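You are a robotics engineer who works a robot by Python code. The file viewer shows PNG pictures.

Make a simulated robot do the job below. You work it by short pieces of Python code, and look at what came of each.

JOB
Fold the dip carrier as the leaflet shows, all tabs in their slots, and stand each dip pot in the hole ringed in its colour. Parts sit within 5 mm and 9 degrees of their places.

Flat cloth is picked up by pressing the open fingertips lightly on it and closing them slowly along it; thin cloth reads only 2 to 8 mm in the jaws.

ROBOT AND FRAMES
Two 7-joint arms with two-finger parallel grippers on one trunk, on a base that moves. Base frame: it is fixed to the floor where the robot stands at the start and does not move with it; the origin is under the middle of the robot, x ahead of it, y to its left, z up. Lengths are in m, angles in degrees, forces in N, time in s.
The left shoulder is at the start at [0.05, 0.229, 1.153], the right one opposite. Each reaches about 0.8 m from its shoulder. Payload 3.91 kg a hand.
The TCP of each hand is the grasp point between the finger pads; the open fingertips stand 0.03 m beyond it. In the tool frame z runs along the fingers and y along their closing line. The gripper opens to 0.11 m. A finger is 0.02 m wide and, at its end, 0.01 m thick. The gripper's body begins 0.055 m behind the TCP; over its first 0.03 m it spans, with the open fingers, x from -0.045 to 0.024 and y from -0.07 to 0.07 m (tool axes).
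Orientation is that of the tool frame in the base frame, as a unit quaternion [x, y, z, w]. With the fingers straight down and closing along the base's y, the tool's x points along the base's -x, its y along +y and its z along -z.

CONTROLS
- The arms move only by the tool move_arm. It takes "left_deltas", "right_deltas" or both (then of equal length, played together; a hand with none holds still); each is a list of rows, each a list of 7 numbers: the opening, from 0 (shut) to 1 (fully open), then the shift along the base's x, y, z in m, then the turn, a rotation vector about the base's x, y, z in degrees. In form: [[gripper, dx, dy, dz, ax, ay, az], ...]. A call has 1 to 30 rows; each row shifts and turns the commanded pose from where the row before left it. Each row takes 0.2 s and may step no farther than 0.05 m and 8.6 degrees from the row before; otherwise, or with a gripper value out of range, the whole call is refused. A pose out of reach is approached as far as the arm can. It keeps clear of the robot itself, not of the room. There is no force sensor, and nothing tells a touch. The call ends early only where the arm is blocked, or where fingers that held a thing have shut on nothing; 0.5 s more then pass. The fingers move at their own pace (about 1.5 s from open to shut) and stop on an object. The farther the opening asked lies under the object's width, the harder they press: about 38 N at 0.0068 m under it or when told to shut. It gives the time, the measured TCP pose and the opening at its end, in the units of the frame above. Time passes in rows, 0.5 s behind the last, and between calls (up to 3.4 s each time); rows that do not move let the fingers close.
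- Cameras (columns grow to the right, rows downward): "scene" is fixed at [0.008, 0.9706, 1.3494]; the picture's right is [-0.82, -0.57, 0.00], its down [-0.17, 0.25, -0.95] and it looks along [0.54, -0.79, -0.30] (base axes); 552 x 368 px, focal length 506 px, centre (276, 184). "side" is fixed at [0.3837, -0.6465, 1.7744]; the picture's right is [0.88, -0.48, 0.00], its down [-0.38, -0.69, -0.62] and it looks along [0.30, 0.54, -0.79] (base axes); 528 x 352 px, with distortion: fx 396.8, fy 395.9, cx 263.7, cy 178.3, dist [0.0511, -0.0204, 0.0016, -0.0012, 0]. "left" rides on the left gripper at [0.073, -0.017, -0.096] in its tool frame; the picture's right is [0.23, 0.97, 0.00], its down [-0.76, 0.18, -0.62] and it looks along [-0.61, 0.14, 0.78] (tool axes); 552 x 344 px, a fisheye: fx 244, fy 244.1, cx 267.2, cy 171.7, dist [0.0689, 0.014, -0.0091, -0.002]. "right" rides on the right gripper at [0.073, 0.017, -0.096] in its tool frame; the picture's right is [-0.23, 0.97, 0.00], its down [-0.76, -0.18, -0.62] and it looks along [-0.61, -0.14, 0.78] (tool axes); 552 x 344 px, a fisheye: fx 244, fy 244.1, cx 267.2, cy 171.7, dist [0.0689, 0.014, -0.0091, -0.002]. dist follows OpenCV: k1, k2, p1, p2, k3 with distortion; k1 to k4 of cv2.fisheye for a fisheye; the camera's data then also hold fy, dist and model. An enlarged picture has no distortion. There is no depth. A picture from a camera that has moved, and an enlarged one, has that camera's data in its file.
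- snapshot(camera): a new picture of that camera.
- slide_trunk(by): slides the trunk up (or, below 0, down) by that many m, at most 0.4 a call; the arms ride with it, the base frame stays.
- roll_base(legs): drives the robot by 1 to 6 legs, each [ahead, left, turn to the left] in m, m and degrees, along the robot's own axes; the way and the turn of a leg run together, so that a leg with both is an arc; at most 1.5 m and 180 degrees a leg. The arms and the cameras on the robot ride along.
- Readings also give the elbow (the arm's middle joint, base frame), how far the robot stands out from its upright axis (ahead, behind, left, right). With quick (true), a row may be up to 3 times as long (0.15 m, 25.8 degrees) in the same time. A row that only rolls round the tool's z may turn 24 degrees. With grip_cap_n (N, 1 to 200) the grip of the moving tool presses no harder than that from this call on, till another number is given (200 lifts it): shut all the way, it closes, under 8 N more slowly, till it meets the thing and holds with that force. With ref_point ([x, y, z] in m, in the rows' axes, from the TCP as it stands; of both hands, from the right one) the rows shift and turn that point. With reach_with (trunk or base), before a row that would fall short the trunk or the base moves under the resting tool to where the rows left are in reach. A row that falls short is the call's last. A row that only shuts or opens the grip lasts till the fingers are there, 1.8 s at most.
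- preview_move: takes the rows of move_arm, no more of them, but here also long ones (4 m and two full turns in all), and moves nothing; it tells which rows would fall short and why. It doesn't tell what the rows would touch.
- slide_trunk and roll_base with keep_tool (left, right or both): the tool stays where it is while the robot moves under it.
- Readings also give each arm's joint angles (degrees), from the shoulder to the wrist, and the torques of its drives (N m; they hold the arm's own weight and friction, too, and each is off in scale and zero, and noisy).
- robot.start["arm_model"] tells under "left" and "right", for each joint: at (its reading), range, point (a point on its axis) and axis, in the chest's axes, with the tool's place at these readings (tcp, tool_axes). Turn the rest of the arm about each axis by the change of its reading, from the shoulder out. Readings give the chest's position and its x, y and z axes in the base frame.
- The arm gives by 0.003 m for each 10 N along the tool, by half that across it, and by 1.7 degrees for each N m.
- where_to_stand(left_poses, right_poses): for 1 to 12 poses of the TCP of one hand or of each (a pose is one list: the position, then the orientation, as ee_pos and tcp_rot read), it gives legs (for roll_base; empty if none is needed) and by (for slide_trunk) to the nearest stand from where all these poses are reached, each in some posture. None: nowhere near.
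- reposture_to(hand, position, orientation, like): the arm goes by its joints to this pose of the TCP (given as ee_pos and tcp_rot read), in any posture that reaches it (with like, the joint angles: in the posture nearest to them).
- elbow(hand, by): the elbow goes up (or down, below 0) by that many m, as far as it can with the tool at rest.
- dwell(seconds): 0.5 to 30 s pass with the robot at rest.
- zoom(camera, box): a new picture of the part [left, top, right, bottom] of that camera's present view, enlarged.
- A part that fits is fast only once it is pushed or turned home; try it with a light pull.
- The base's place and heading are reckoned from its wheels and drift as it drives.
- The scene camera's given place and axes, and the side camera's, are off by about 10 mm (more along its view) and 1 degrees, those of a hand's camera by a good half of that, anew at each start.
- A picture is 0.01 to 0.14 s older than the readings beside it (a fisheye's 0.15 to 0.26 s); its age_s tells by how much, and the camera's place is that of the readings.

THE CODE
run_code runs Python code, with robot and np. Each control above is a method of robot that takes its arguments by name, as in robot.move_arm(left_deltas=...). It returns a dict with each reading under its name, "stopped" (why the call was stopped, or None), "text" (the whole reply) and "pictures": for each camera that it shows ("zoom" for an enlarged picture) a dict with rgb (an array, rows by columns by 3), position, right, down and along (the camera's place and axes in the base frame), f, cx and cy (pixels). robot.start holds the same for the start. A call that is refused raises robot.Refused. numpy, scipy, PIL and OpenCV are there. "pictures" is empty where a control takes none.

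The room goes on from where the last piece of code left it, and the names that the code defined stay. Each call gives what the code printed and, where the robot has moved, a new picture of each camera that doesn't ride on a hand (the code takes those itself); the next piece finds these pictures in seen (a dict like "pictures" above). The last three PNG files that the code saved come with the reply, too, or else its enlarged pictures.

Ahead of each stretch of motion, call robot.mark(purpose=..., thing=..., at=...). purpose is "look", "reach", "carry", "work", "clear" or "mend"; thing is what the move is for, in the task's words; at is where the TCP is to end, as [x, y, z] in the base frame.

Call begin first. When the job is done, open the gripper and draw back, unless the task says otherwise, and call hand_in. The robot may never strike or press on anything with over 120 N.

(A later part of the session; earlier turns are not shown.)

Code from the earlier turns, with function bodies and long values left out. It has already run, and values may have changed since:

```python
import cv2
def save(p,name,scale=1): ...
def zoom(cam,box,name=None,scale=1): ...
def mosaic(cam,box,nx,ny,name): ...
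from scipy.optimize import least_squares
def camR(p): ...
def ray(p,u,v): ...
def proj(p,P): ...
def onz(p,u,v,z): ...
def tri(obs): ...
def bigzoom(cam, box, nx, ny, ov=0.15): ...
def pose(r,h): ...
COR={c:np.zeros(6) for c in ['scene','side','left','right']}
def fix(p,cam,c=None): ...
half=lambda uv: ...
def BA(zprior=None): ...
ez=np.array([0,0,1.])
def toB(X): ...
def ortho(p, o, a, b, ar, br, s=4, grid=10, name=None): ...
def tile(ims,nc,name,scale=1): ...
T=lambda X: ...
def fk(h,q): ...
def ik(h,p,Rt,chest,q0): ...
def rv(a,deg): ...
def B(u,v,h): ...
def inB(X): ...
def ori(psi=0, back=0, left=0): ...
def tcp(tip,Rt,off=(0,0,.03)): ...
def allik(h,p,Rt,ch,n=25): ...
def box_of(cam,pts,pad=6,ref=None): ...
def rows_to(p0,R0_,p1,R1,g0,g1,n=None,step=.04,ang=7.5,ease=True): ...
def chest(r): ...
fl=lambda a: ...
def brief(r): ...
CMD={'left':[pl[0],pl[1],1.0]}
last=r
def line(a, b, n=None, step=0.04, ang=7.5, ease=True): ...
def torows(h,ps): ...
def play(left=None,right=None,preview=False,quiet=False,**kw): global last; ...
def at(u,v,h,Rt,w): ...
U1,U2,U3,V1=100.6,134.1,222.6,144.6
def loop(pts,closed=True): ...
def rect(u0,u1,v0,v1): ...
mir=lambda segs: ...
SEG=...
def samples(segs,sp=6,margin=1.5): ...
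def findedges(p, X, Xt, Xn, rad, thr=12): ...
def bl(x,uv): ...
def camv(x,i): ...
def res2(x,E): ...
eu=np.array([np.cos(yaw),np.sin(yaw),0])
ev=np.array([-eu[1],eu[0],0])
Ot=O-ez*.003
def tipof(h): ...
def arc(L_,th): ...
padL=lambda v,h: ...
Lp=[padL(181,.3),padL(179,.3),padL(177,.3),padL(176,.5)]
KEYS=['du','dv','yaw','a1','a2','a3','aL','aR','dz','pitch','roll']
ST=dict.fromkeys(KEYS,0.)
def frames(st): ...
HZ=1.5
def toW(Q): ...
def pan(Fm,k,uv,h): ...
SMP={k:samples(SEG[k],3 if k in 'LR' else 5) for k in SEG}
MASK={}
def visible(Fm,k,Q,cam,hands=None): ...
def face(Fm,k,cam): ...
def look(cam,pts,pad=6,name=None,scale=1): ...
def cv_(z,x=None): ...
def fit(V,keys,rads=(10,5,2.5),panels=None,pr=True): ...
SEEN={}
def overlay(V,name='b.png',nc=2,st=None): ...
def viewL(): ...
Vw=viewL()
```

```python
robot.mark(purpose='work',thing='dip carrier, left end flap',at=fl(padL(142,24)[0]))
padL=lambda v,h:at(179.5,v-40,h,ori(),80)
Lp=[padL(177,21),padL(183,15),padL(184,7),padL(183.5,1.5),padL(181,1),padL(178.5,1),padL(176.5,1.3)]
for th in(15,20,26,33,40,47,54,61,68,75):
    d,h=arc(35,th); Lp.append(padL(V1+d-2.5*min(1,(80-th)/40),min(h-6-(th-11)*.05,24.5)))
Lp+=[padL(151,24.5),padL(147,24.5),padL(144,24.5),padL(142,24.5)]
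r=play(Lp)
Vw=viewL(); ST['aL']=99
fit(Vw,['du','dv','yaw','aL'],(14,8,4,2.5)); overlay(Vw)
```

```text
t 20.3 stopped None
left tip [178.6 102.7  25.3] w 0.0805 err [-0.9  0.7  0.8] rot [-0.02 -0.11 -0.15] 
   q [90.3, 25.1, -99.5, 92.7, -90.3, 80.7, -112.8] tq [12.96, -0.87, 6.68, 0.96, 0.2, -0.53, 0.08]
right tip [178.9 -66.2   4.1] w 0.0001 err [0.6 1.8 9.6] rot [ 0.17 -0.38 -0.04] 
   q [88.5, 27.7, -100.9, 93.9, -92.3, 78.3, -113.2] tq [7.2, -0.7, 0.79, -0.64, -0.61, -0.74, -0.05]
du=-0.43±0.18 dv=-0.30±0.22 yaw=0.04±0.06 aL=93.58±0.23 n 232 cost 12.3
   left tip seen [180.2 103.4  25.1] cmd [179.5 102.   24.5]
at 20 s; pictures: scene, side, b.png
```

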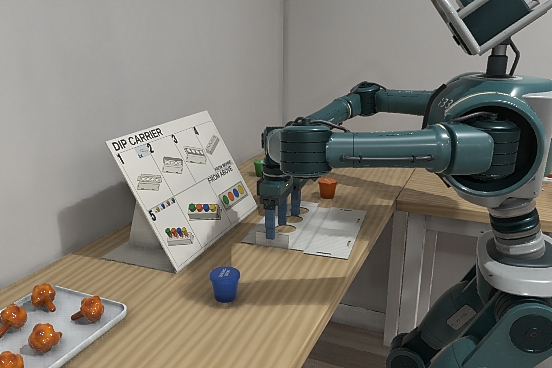

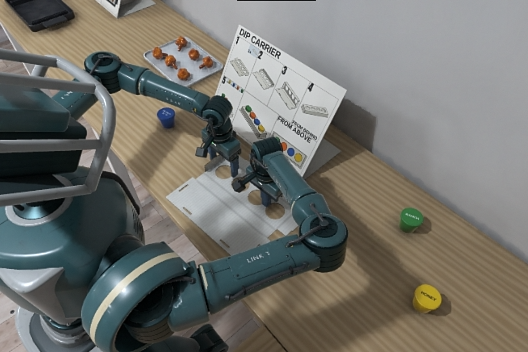

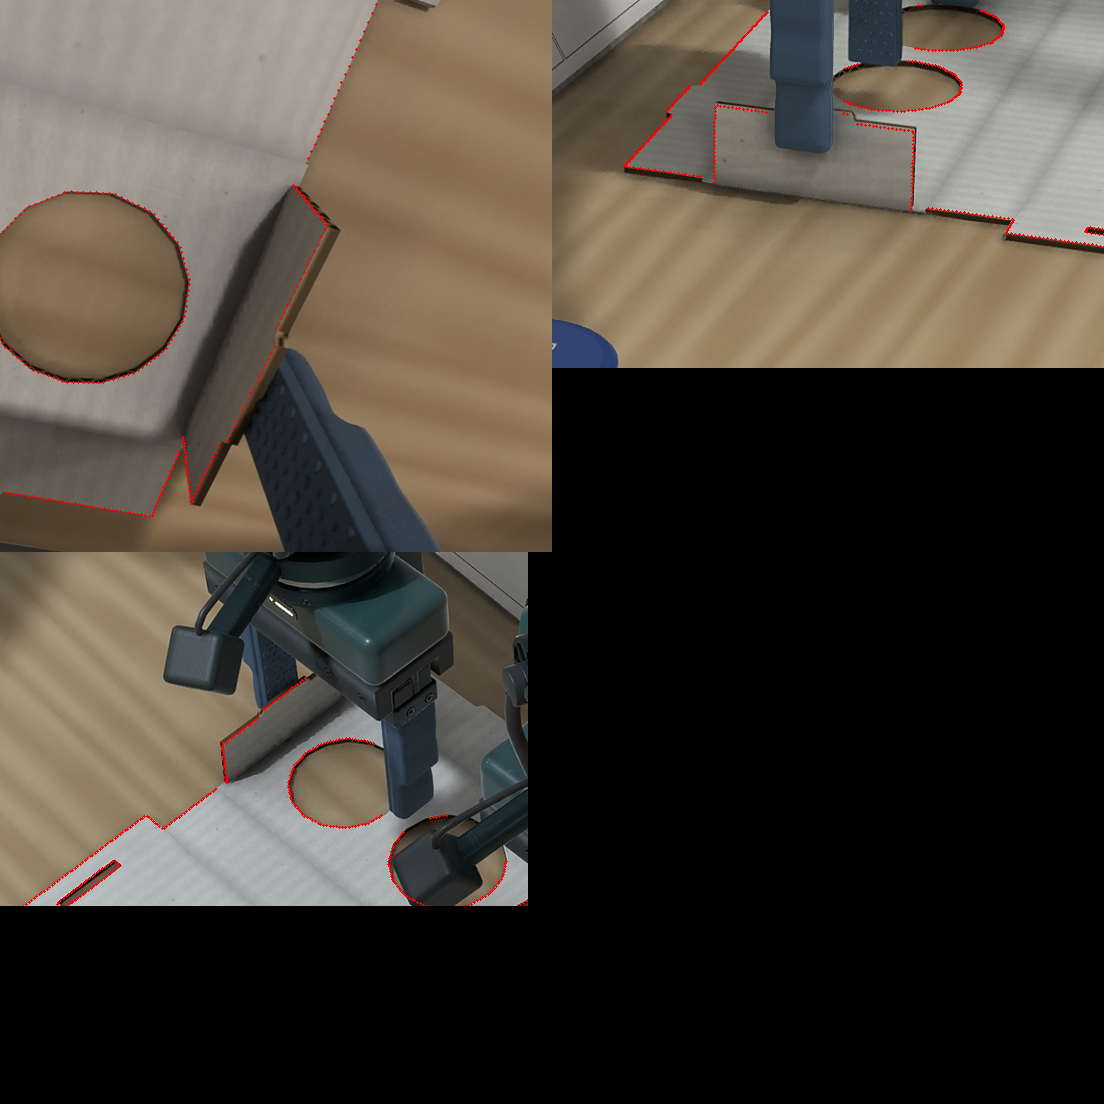

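```python
ST.update(hz=1.5,ho=0.)
def frames(st):
    def hinge(p,ax,a):
        Rm=rv(ax,a).as_matrix(); p=np.array(p,float); M=np.eye(4); M[:3,:3]=Rm; M[:3,3]=p-Rm@p; return M
    HZ=st['hz'];o=st['ho']
    Tb=hinge([0,0,0],[0,0,1],st['yaw'])@hinge([0,0,0],[0,-1,0],st['pitch'])@hinge([0,0,0],[1,0,0],st['roll']); Tb[:3,3]+=[st['du'],st['dv'],st['dz']]
    T1=Tb@hinge([U1+o,0,HZ],[0,-1,0],st['a1']); T2=T1@hinge([U2+o,0,HZ],[0,-1,0],st['a2'])
    return dict(base=Tb,back=T1,top=T2,front=T2@hinge([U3+o,0,HZ],[0,-1,0],st['a3']),L=T2@hinge([0,V1+o,HZ],[1,0,0],st['aL']),R=T2@hinge([0,-V1-o,HZ],[-1,0,0],st['aR']))
fit(Vw,['du','dv','yaw','aL','hz','ho'],(5,3,2)); Vheld=Vw
r=play(line(CMD['left'],padL(156,24.5),n=3))
Vw=viewL()
tile(Vw+[look('scene',[B(140,145,10)],12)],2,'a.png')
```

```text
du=-0.44±0.18 dv=-0.26±0.22 yaw=0.03±0.06 aL=94.24±0.65 hz=1.90±0.20 ho=-0.41±0.20 n 241 cost 8.9
   left tip seen [180.3 103.5  25. ] cmd [179.5 102.   24.5]
t 21.3 stopped None
left tip [178.4 116.6  24.6] w 0.0801 err [-1.1  0.6  0.1] rot [-0.24 -0.08 -0.15] 
   q [90.2, 27.5, -99.6, 93.9, -90.4, 80.5, -114.0] tq [13.97, 1.05, 6.15, 0.9, -0.11, -0.15, -0.01]
right tip [178.9 -66.2   4.1] w 0.0001 err [0.6 1.8 9.6] rot [ 0.17 -0.38 -0.04] 
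   q [88.5, 27.7, -100.9, 93.9, -92.3, 78.3, -113.2] tq [7.08, -0.58, 0.88, -0.57, -0.58, -0.66, -0.04]
at 21 s; pictures: scene, side, a.png
```

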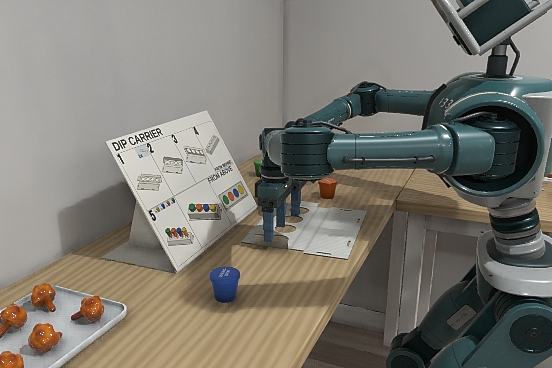

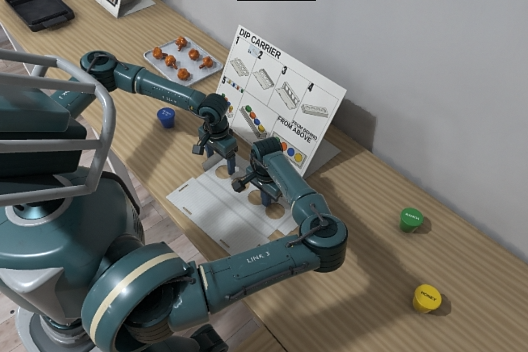

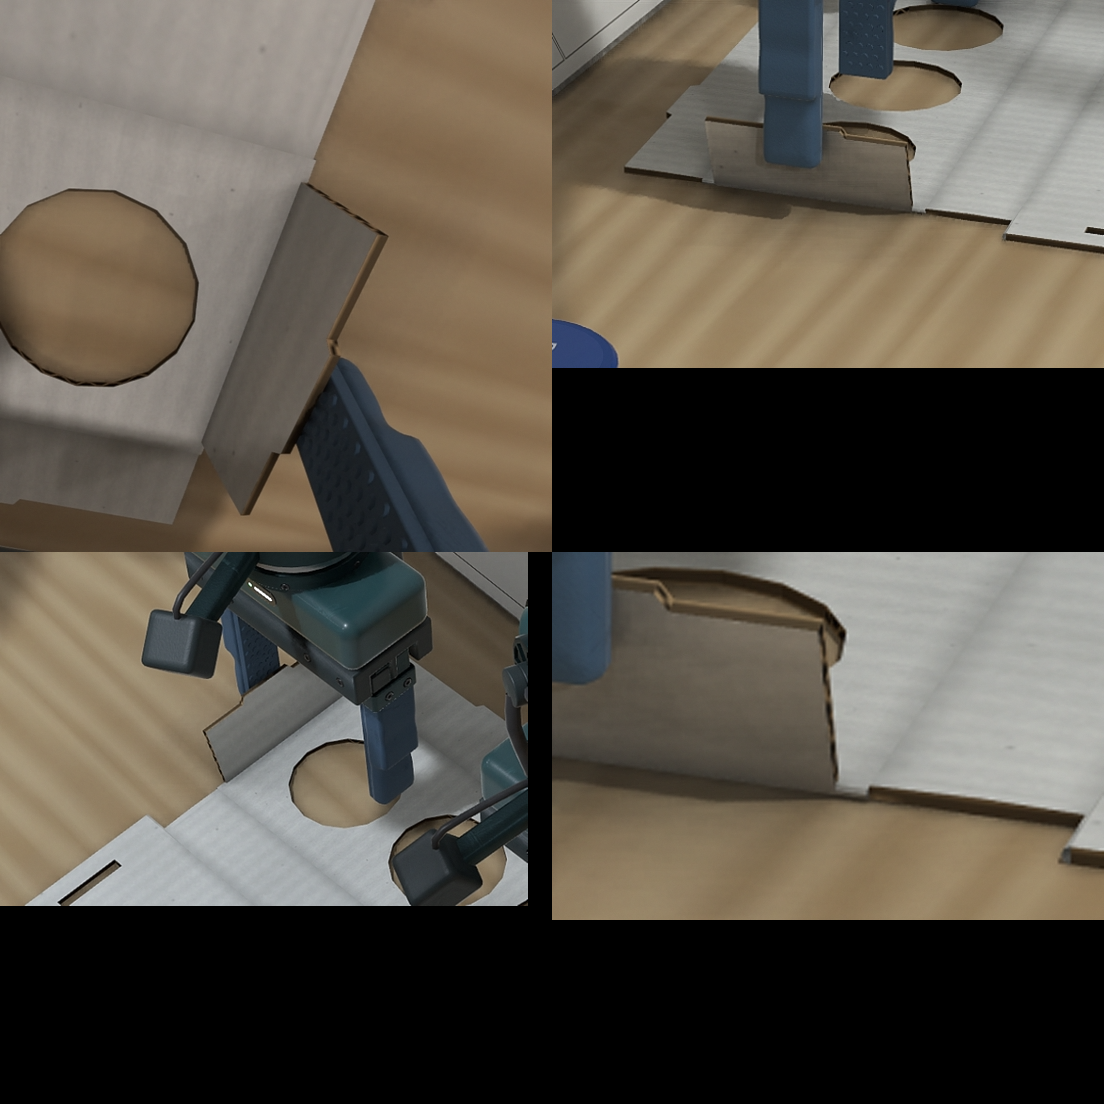

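```python
ST['aL']=71
fit(Vw,['du','dv','yaw','aL','hz','ho'],(8,4,2))
Fm=frames(ST); print(pan(Fm,'L',[(178,179.5)],0))
a=look('left',[B(178,158,32)],22); b=look('side',[B(178,158,32)],14); overlay(Vw+[a],'b.png')
```

```text
du=-0.41±0.18 dv=-0.15±0.22 yaw=0.05±0.06 aL=72.90±0.74 hz=1.67±0.25 ho=-0.21±0.29 n 238 cost 11.9
   left tip seen [180. 115.  24.] cmd [179.5 116.   24.5]
[[177.44158899 156.3276625   34.73768985]]
at 21 s; pictures: b.png
```

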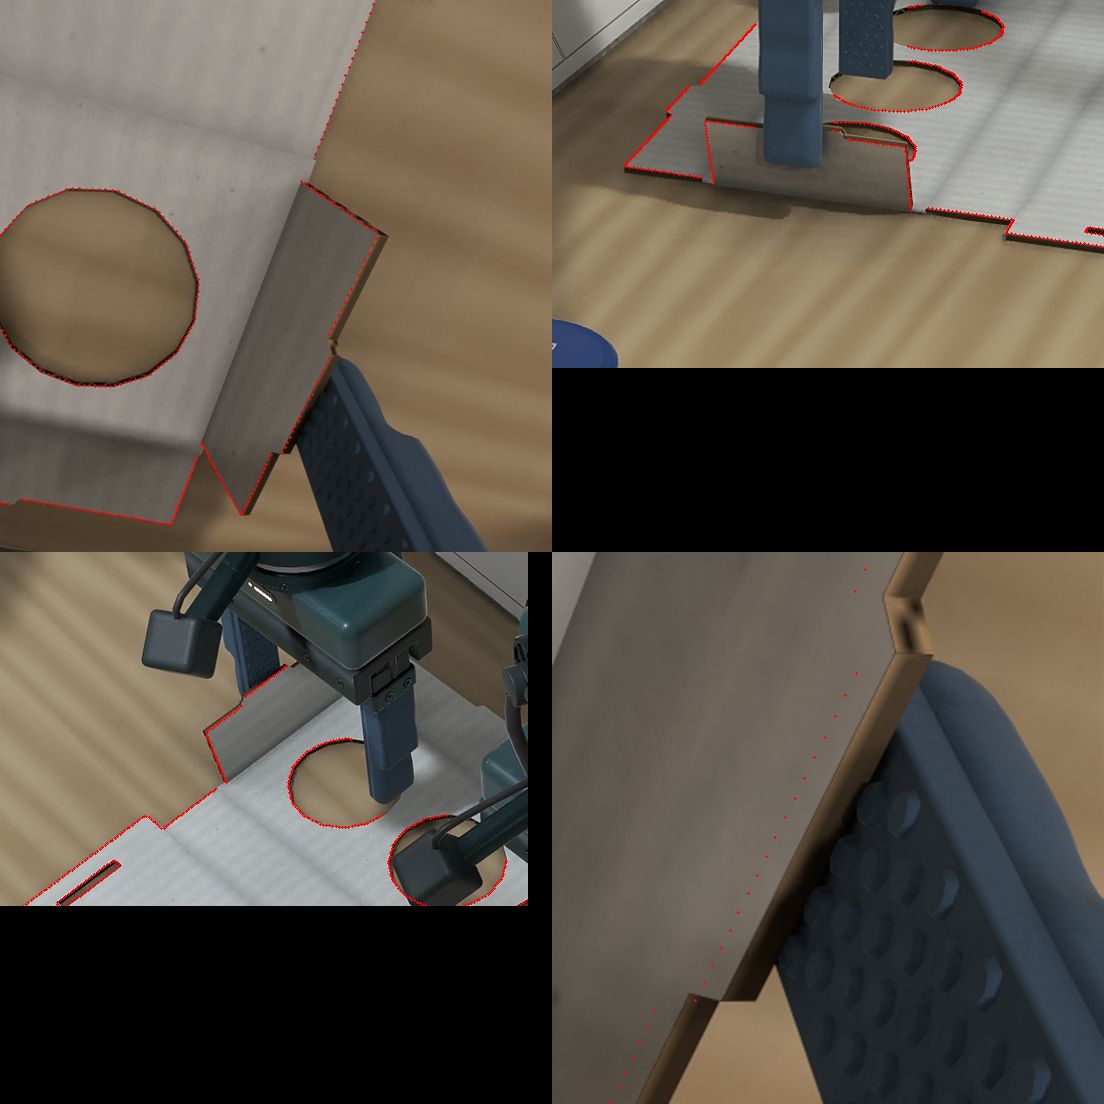

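```python
ST.update(hz=1.5,ho=0.)
r=play([padL(v,24.5) for v in(151,145,140,136.5,134.5)],quiet=True)
Vw=viewL(); ST['aL']=111; fit(Vw,['du','dv','yaw','aL'],(14,8,4,2)); Vh=Vw; print(last['left_grip_width'],last['left_joint torques'])
r=play([padL(v,24.5) for v in(139,147,154)],quiet=True)
def scan(V,key,vals,panels):
    best=[]
    for a in vals:
        Fm=frames({**ST,key:a}); n_=0
        for z in V:
            if z is None or z['cam'] in('left','right'): continue
            p=cv_(z); cam=inB(p['position'])
            for k in panels:
                S_,N_=SMP[k]; h=face(Fm,k,cam); Q=pan(Fm,k,S_,h)
                ok,f,n=findedges(p,toW(Q),toW(pan(Fm,k,S_+np.c_[-N_[:,1],N_[:,0]]*.5,h)),toW(pan(Fm,k,S_+N_*.5,h)),1.5,8); n_+=(ok&visible(Fm,k,Q,cam,z['hands'])).sum()
        best.append(n_)
    ST[key]=float(vals[int(np.argmax(best))])
Vw=viewL(); scan(Vw,'aL',np.arange(70,100,1.5),['L']); fit(Vw,['du','dv','yaw','aL'],(10,5,2)); print(last['left_grip_width'],last['left_joint torques'])
overlay([Vh[0],Vw[0],Vh[2],Vw[2]])
```

```text
du=-0.41±0.18 dv=-0.25±0.22 yaw=0.04±0.06 aL=111.79±0.27 n 217 cost 10.1
   left tip seen [179.   97.9  24. ] cmd [179.5  94.5  24.5]
0.0802 [13.69, -0.62, 7.04, 1.23, -0.06, -0.6, 0.01]
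du=-0.42±0.18 dv=-0.21±0.22 yaw=0.04±0.06 aL=76.34±0.27 n 237 cost 14.9
   left tip seen [179.9 114.4  21.2] cmd [179.5 114.   24.5]
0.0802 [14.66, -0.34, 6.32, 0.44, -0.03, -0.12, 0.04]
at 24 s; pictures: scene, side, b.png
```

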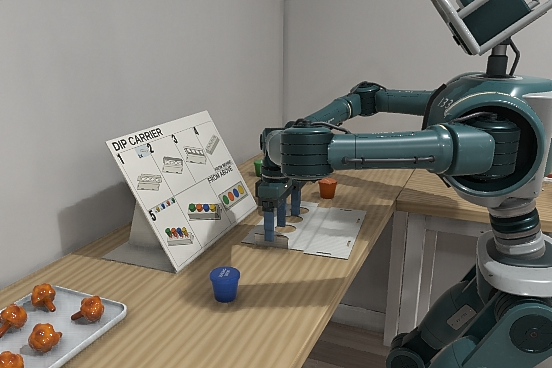

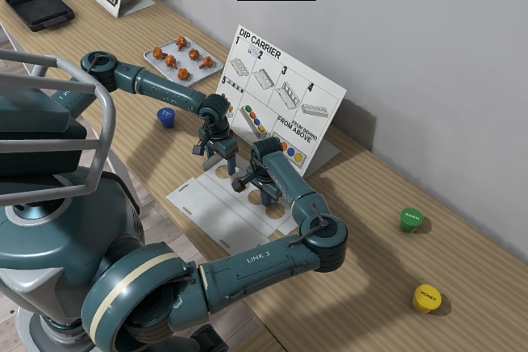

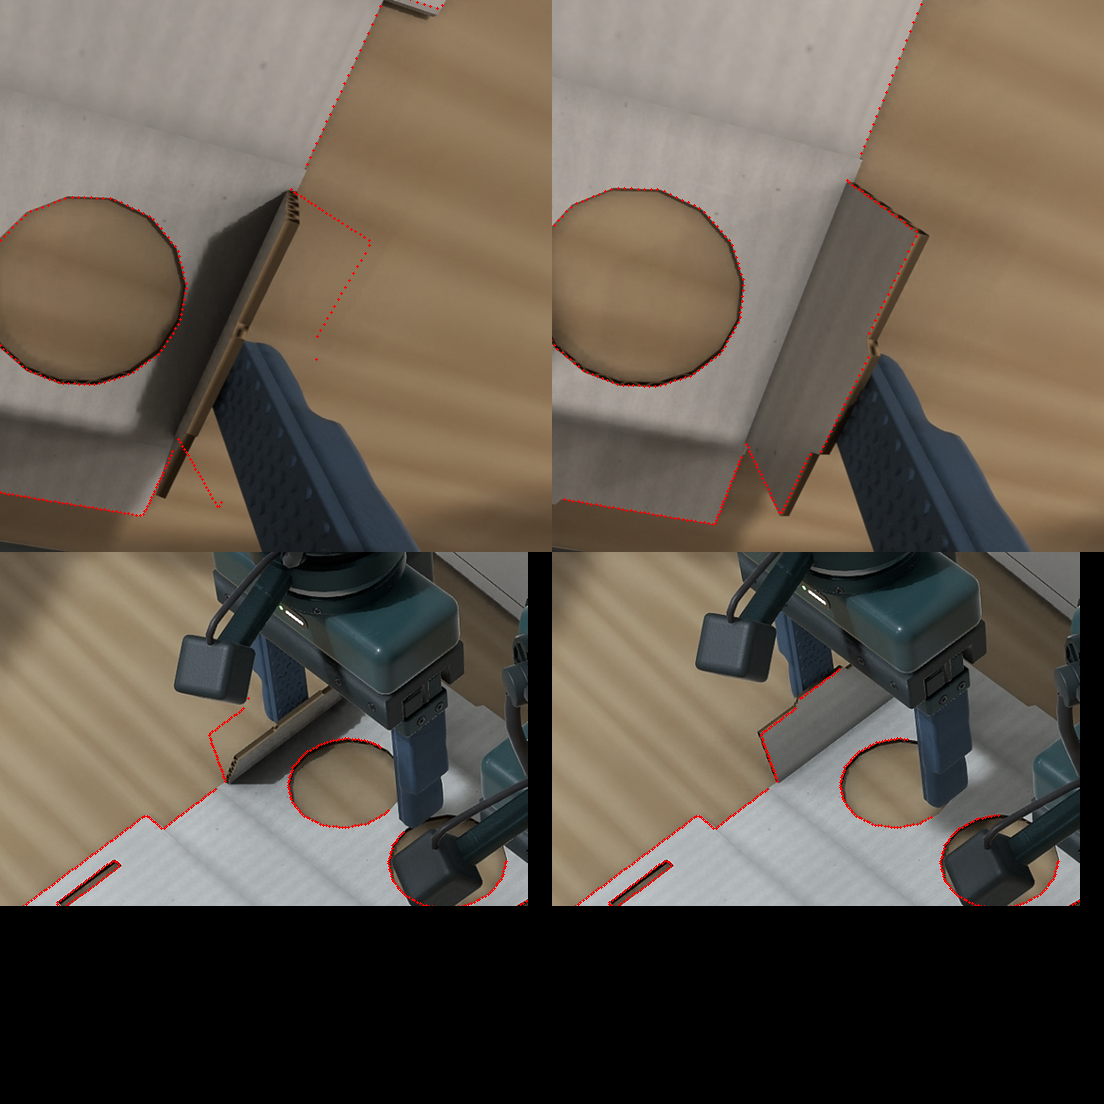

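```python
r=play(line(CMD['left'],padL(172,22),n=4),quiet=True)
Vw=viewL(); scan(Vw,'aL',np.arange(30,85,1.5),['L']); fit(Vw,['du','dv','yaw','aL'],(10,5,2)); print(last['left_grip_width'],last['left_joint torques'],last['time'])
overlay(Vw)
```

```text
du=-0.40±0.18 dv=-0.15±0.24 yaw=0.00±0.07 aL=56.10±0.34 n 241 cost 14.1
   left tip seen [178.8 131.3  21.3] cmd [179.5 132.   22. ]
0.0801 [13.39, -0.09, 6.18, 0.49, -0.13, -0.08, -0.02] 24.7
at 25 s; pictures: scene, side, b.png
```

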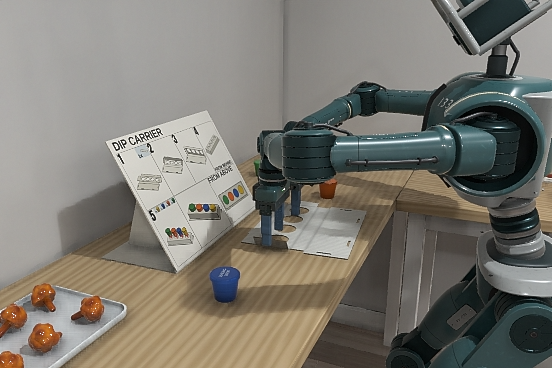

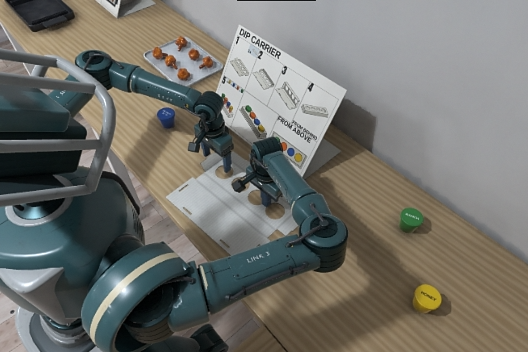

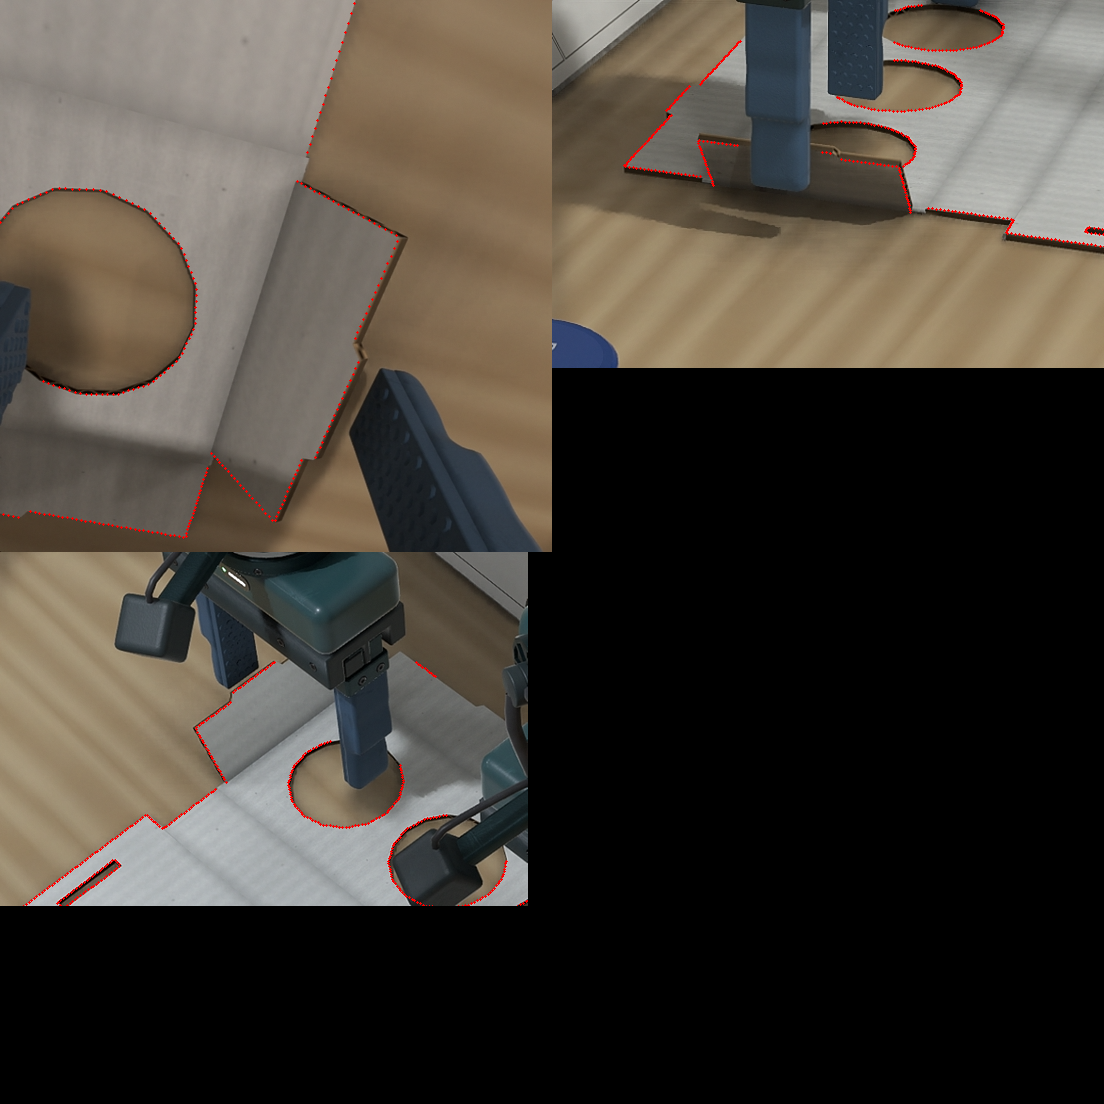

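```python
def pushL(th,rad=24,comp=2.2):
    d,h=arc(rad,th); t=np.radians(th); return padL(V1+d-comp*np.sin(t),h+comp*np.cos(t)*.7+.5)
r=play([padL(166,22),padL(159,24),padL(151,25),padL(144,25.5)]+[pushL(t) for t in(102,114,124)],quiet=True)
def meas(key,guess,view,keys=('du','dv','yaw')):
    global Vw
    Vw=view(); ST[key]=guess; fit(Vw,list(keys)+[key],(12,6,3,2))
    print('  t',last['time'],last['left_joint torques'],last['right_joint torques']); return ST[key]
a=meas('aL',124,viewL)
for t in(134,144):
    if a<t-15: break
    r=play([pushL(t-5),pushL(t)],quiet=True); a=meas('aL',t,viewL)
overlay(Vw)
```

```text
du=-0.43±0.18 dv=-0.26±0.22 yaw=0.03±0.06 aL=125.55±0.26 n 232 cost 14.3
   left tip seen [179.5  93.7  21.9] cmd [179.5  90.6  21.9]
  t 26.5 [12.59, -0.61, 5.74, 1.56, -0.01, -0.48, 0.07] [6.99, -0.82, 0.91, -0.52, -0.6, -0.67, -0.04]
du=-0.40±0.18 dv=-0.19±0.22 yaw=0.02±0.06 aL=137.45±0.21 n 225 cost 7.2
   left tip seen [177.9  89.9  18.8] cmd [179.5  87.4  19.2]
  t 27.2 [13.38, -0.54, 6.32, 0.52, -0.09, -0.5, -0.01] [7.03, -0.71, 0.89, -0.5, -0.52, -0.65, -0.05]
du=-0.39±0.18 dv=-0.17±0.22 yaw=0.02±0.06 aL=146.86±0.23 n 224 cost 7.5
   left tip seen [178.   86.6  14.9] cmd [179.5  84.8  16.1]
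  t 28.1 [13.34, -0.1, 5.45, 0.42, -0.32, -0.44, -0.02] [7.18, -0.57, 0.79, -0.51, -0.51, -0.61, -0.04]
at 28 s; pictures: scene, side, b.png
```

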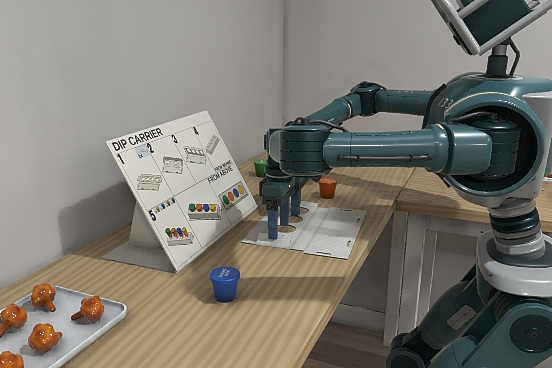

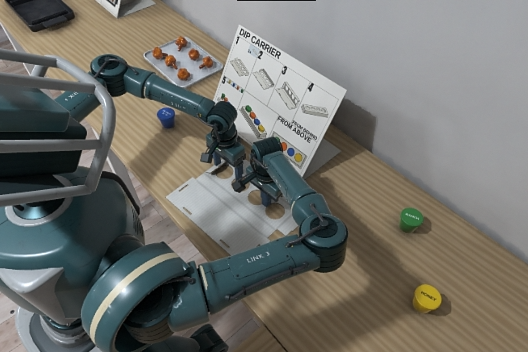

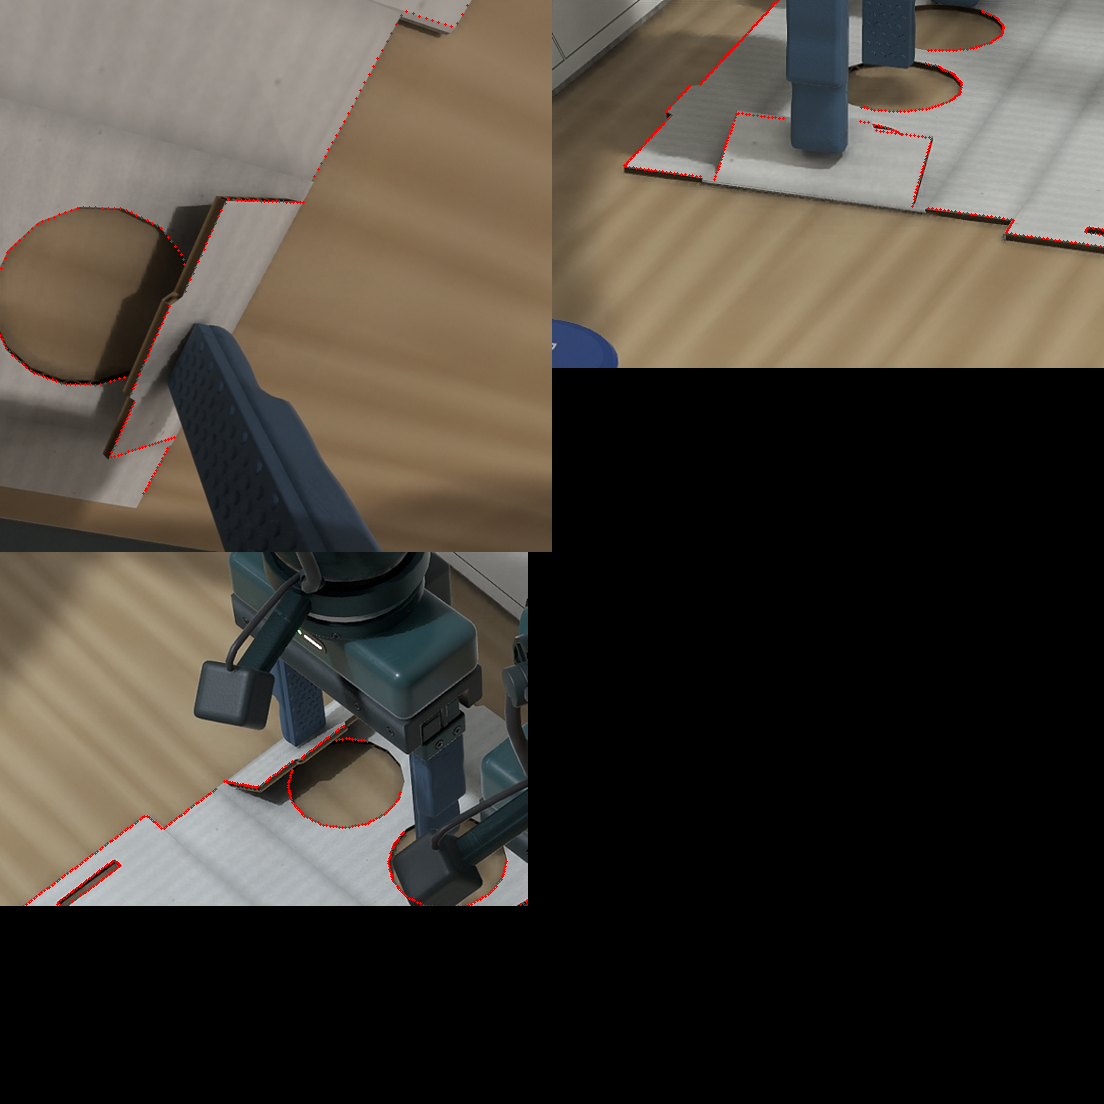

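```python
r=play([pushL(t,comp=0) for t in(138,124,108,92)]+[padL(152,25),padL(158,24.5)],quiet=True)
Vw=viewL(); scan(Vw,'aL',np.arange(60,100,1.5),['L']); fit(Vw,['du','dv','yaw','aL'],(10,5,2)); print(last['left_grip_width'],last['left_joint torques'],last['time'])
overlay(Vw)
```

```text
du=-0.43±0.18 dv=-0.18±0.22 yaw=0.05±0.06 aL=75.47±0.28 n 226 cost 14.5
   left tip seen [179.1 117.5  22.4] cmd [179.5 118.   24.5]
0.0799 [13.23, 0.37, 5.82, 0.54, -0.13, -0.1, -0.03] 29.7
at 30 s; pictures: scene, side, b.png
```

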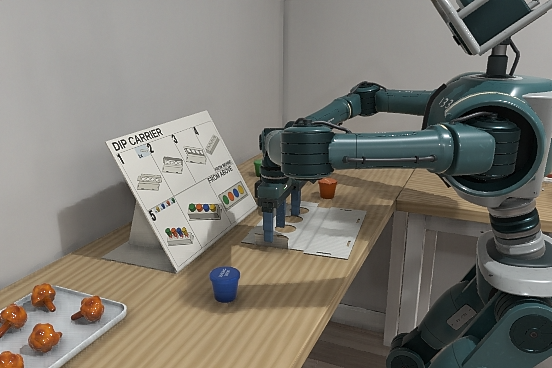

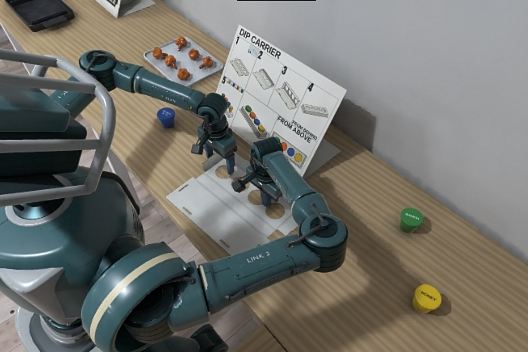

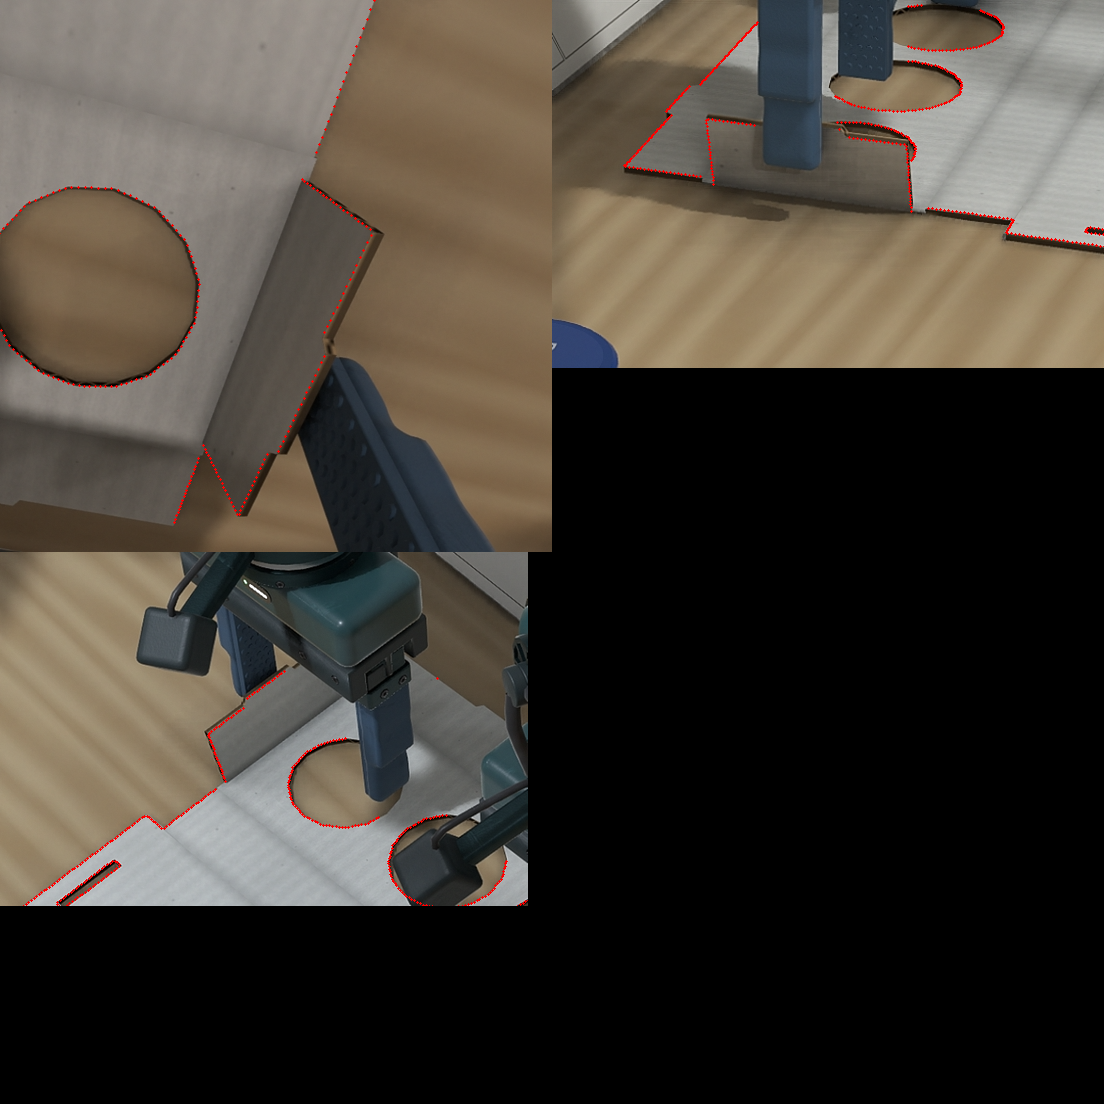

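```python
r=play([padL(152,27.5)]+[pushL(t,28,1) for t in(92,108,124,138,148,154)],quiet=True); a=meas('aL',155,viewL)
if a>151:
    r=play([pushL(t,28,1) for t in(159,162)],quiet=True); a=meas('aL',163,viewL)
overlay(Vw+[look('left',[B(140,128,6)],28)])
```

```text
du=-0.37±0.18 dv=-0.15±0.22 yaw=0.01±0.06 aL=156.35±0.25 n 228 cost 7.4
   left tip seen [179.5  80.   14.8] cmd [179.5  79.7  15. ]
  t 31.6 [13.02, 0.35, 5.89, 0.49, -0.06, -0.45, -0.04] [7.05, -0.69, 0.78, -0.53, -0.56, -0.65, -0.04]
du=-0.50±0.18 dv=-0.21±0.23 yaw=0.00±0.07 aL=162.64±0.31 n 234 cost 13.7
   left tip seen [179.6  80.3  11.1] cmd [179.5  78.1  11.4]
  t 32.4 [13.42, 1.06, 5.75, 0.91, -0.2, -0.32, 0.07] [7.14, -0.65, 0.78, -0.48, -0.54, -0.61, -0.04]
at 32 s; pictures: scene, side, b.png
```

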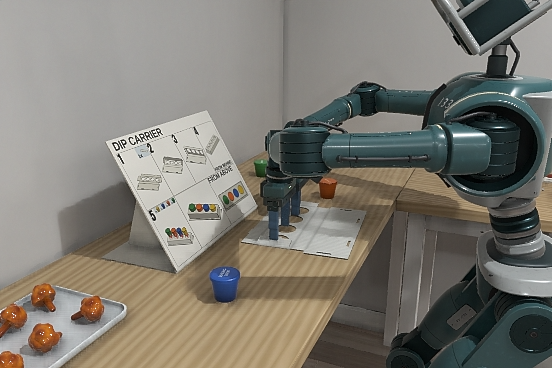

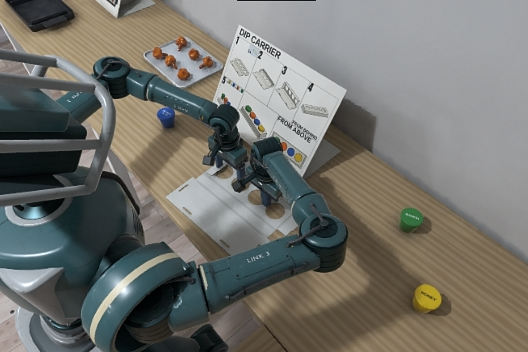

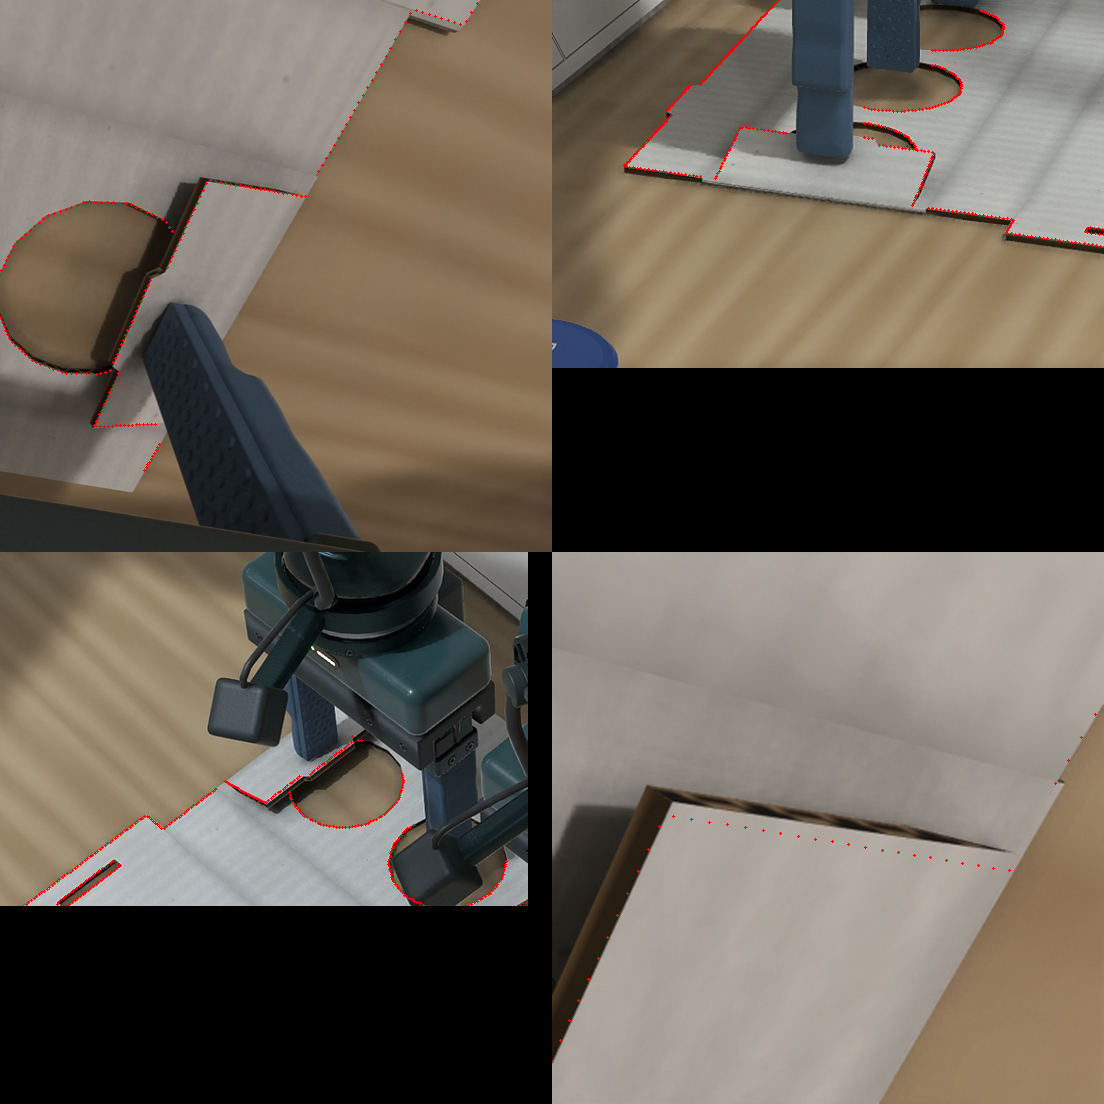

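```python
r=play([pushL(t,28,1) for t in(165,167)],quiet=True); a=meas('aL',168,viewL)
if a>166:
    r=play([pushL(167+min(4,172-a),28,1)],quiet=True); a=meas('aL',171,viewL)
overlay(Vw)
```

```text
du=-0.41±0.18 dv=-0.17±0.23 yaw=-0.03±0.06 aL=167.58±0.32 n 229 cost 10.2
   left tip seen [179.4  78.6  10.3] cmd [179.5  77.4   9.1]
  t 33.0 [13.24, -0.12, 5.33, 0.1, -0.25, -0.24, -0.03] [7.09, -0.58, 0.73, -0.56, -0.54, -0.59, -0.05]
du=-0.47±0.18 dv=-0.18±0.23 yaw=-0.02±0.07 aL=171.52±0.34 n 238 cost 14.9
   left tip seen [180.8  75.7   8.6] cmd [179.5  77.    7.2]
  t 33.5 [12.71, -0.17, 5.55, 0.25, -0.3, -0.32, 0.05] [6.95, -0.71, 0.77, -0.57, -0.54, -0.64, -0.06]
at 34 s; pictures: scene, side, b.png
```

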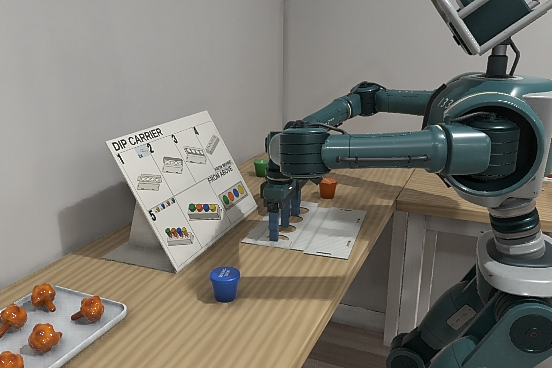

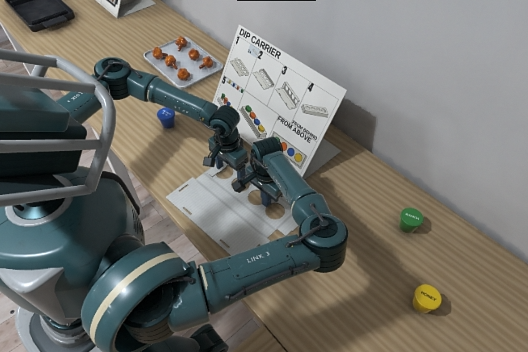

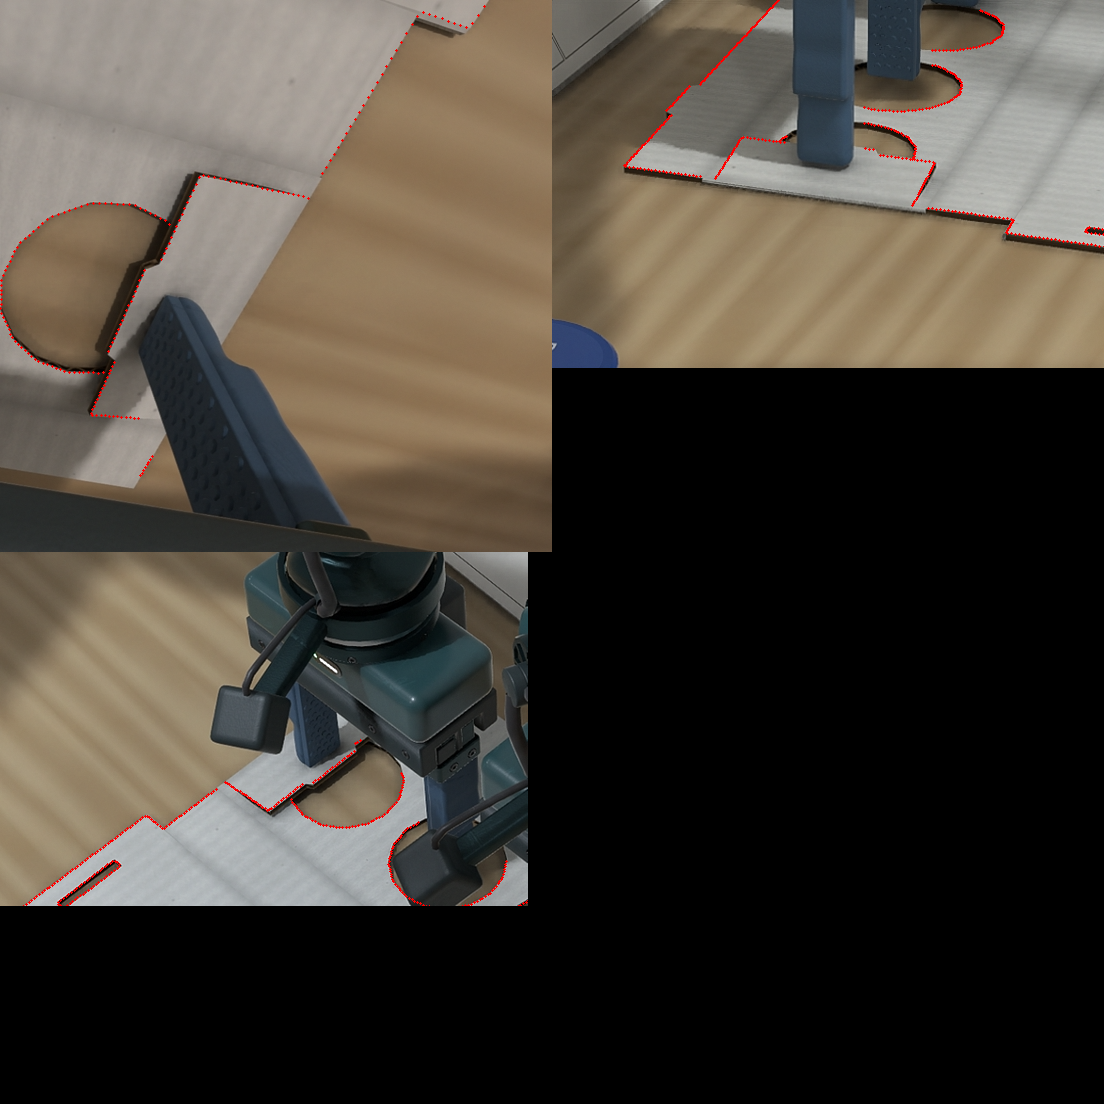

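```python
r=play([pushL(t,28,0) for t in(163,150,135,120,106,96,89)]+[padL(151,30)],quiet=True)
Vw=viewL(); scan(Vw,'aL',np.arange(75,100,1.5),['L']); fit(Vw,['du','dv','yaw','aL'],(10,5,2)); print(last['left_grip_width'],last['left_joint torques'],last['time'])
fit(Vw,['du','dv','yaw','aL','hz','ho'],(3,2)); print(pan(frames(ST),'L',[(178,179.5)],1.5)); ST.update(hz=1.5,ho=0.); fit(Vw,['du','dv','yaw','aL'],(3,2))
overlay(Vw)
```

```text
du=-0.39±0.18 dv=-0.22±0.22 yaw=0.06±0.06 aL=89.51±0.34 n 224 cost 12.9
   left tip seen [180.6 111.3  29.9] cmd [179.5 111.   30. ]
0.08 [13.48, 0.46, 5.83, 0.24, -0.11, -0.04, -0.06] 35.7
du=-0.42±0.18 dv=-0.19±0.22 yaw=0.05±0.06 aL=89.88±0.67 hz=1.81±0.19 ho=-0.44±0.19 n 235 cost 9.6
   left tip seen [180.6 111.3  29.8] cmd [179.5 111.   30. ]
[[177.44940802 144.51858312  37.15122598]]
du=-0.39±0.18 dv=-0.22±0.22 yaw=0.06±0.06 aL=89.46±0.34 n 222 cost 11.6
   left tip seen [180.6 111.3  29.9] cmd [179.5 111.   30. ]
at 36 s; pictures: scene, side, b.png
```

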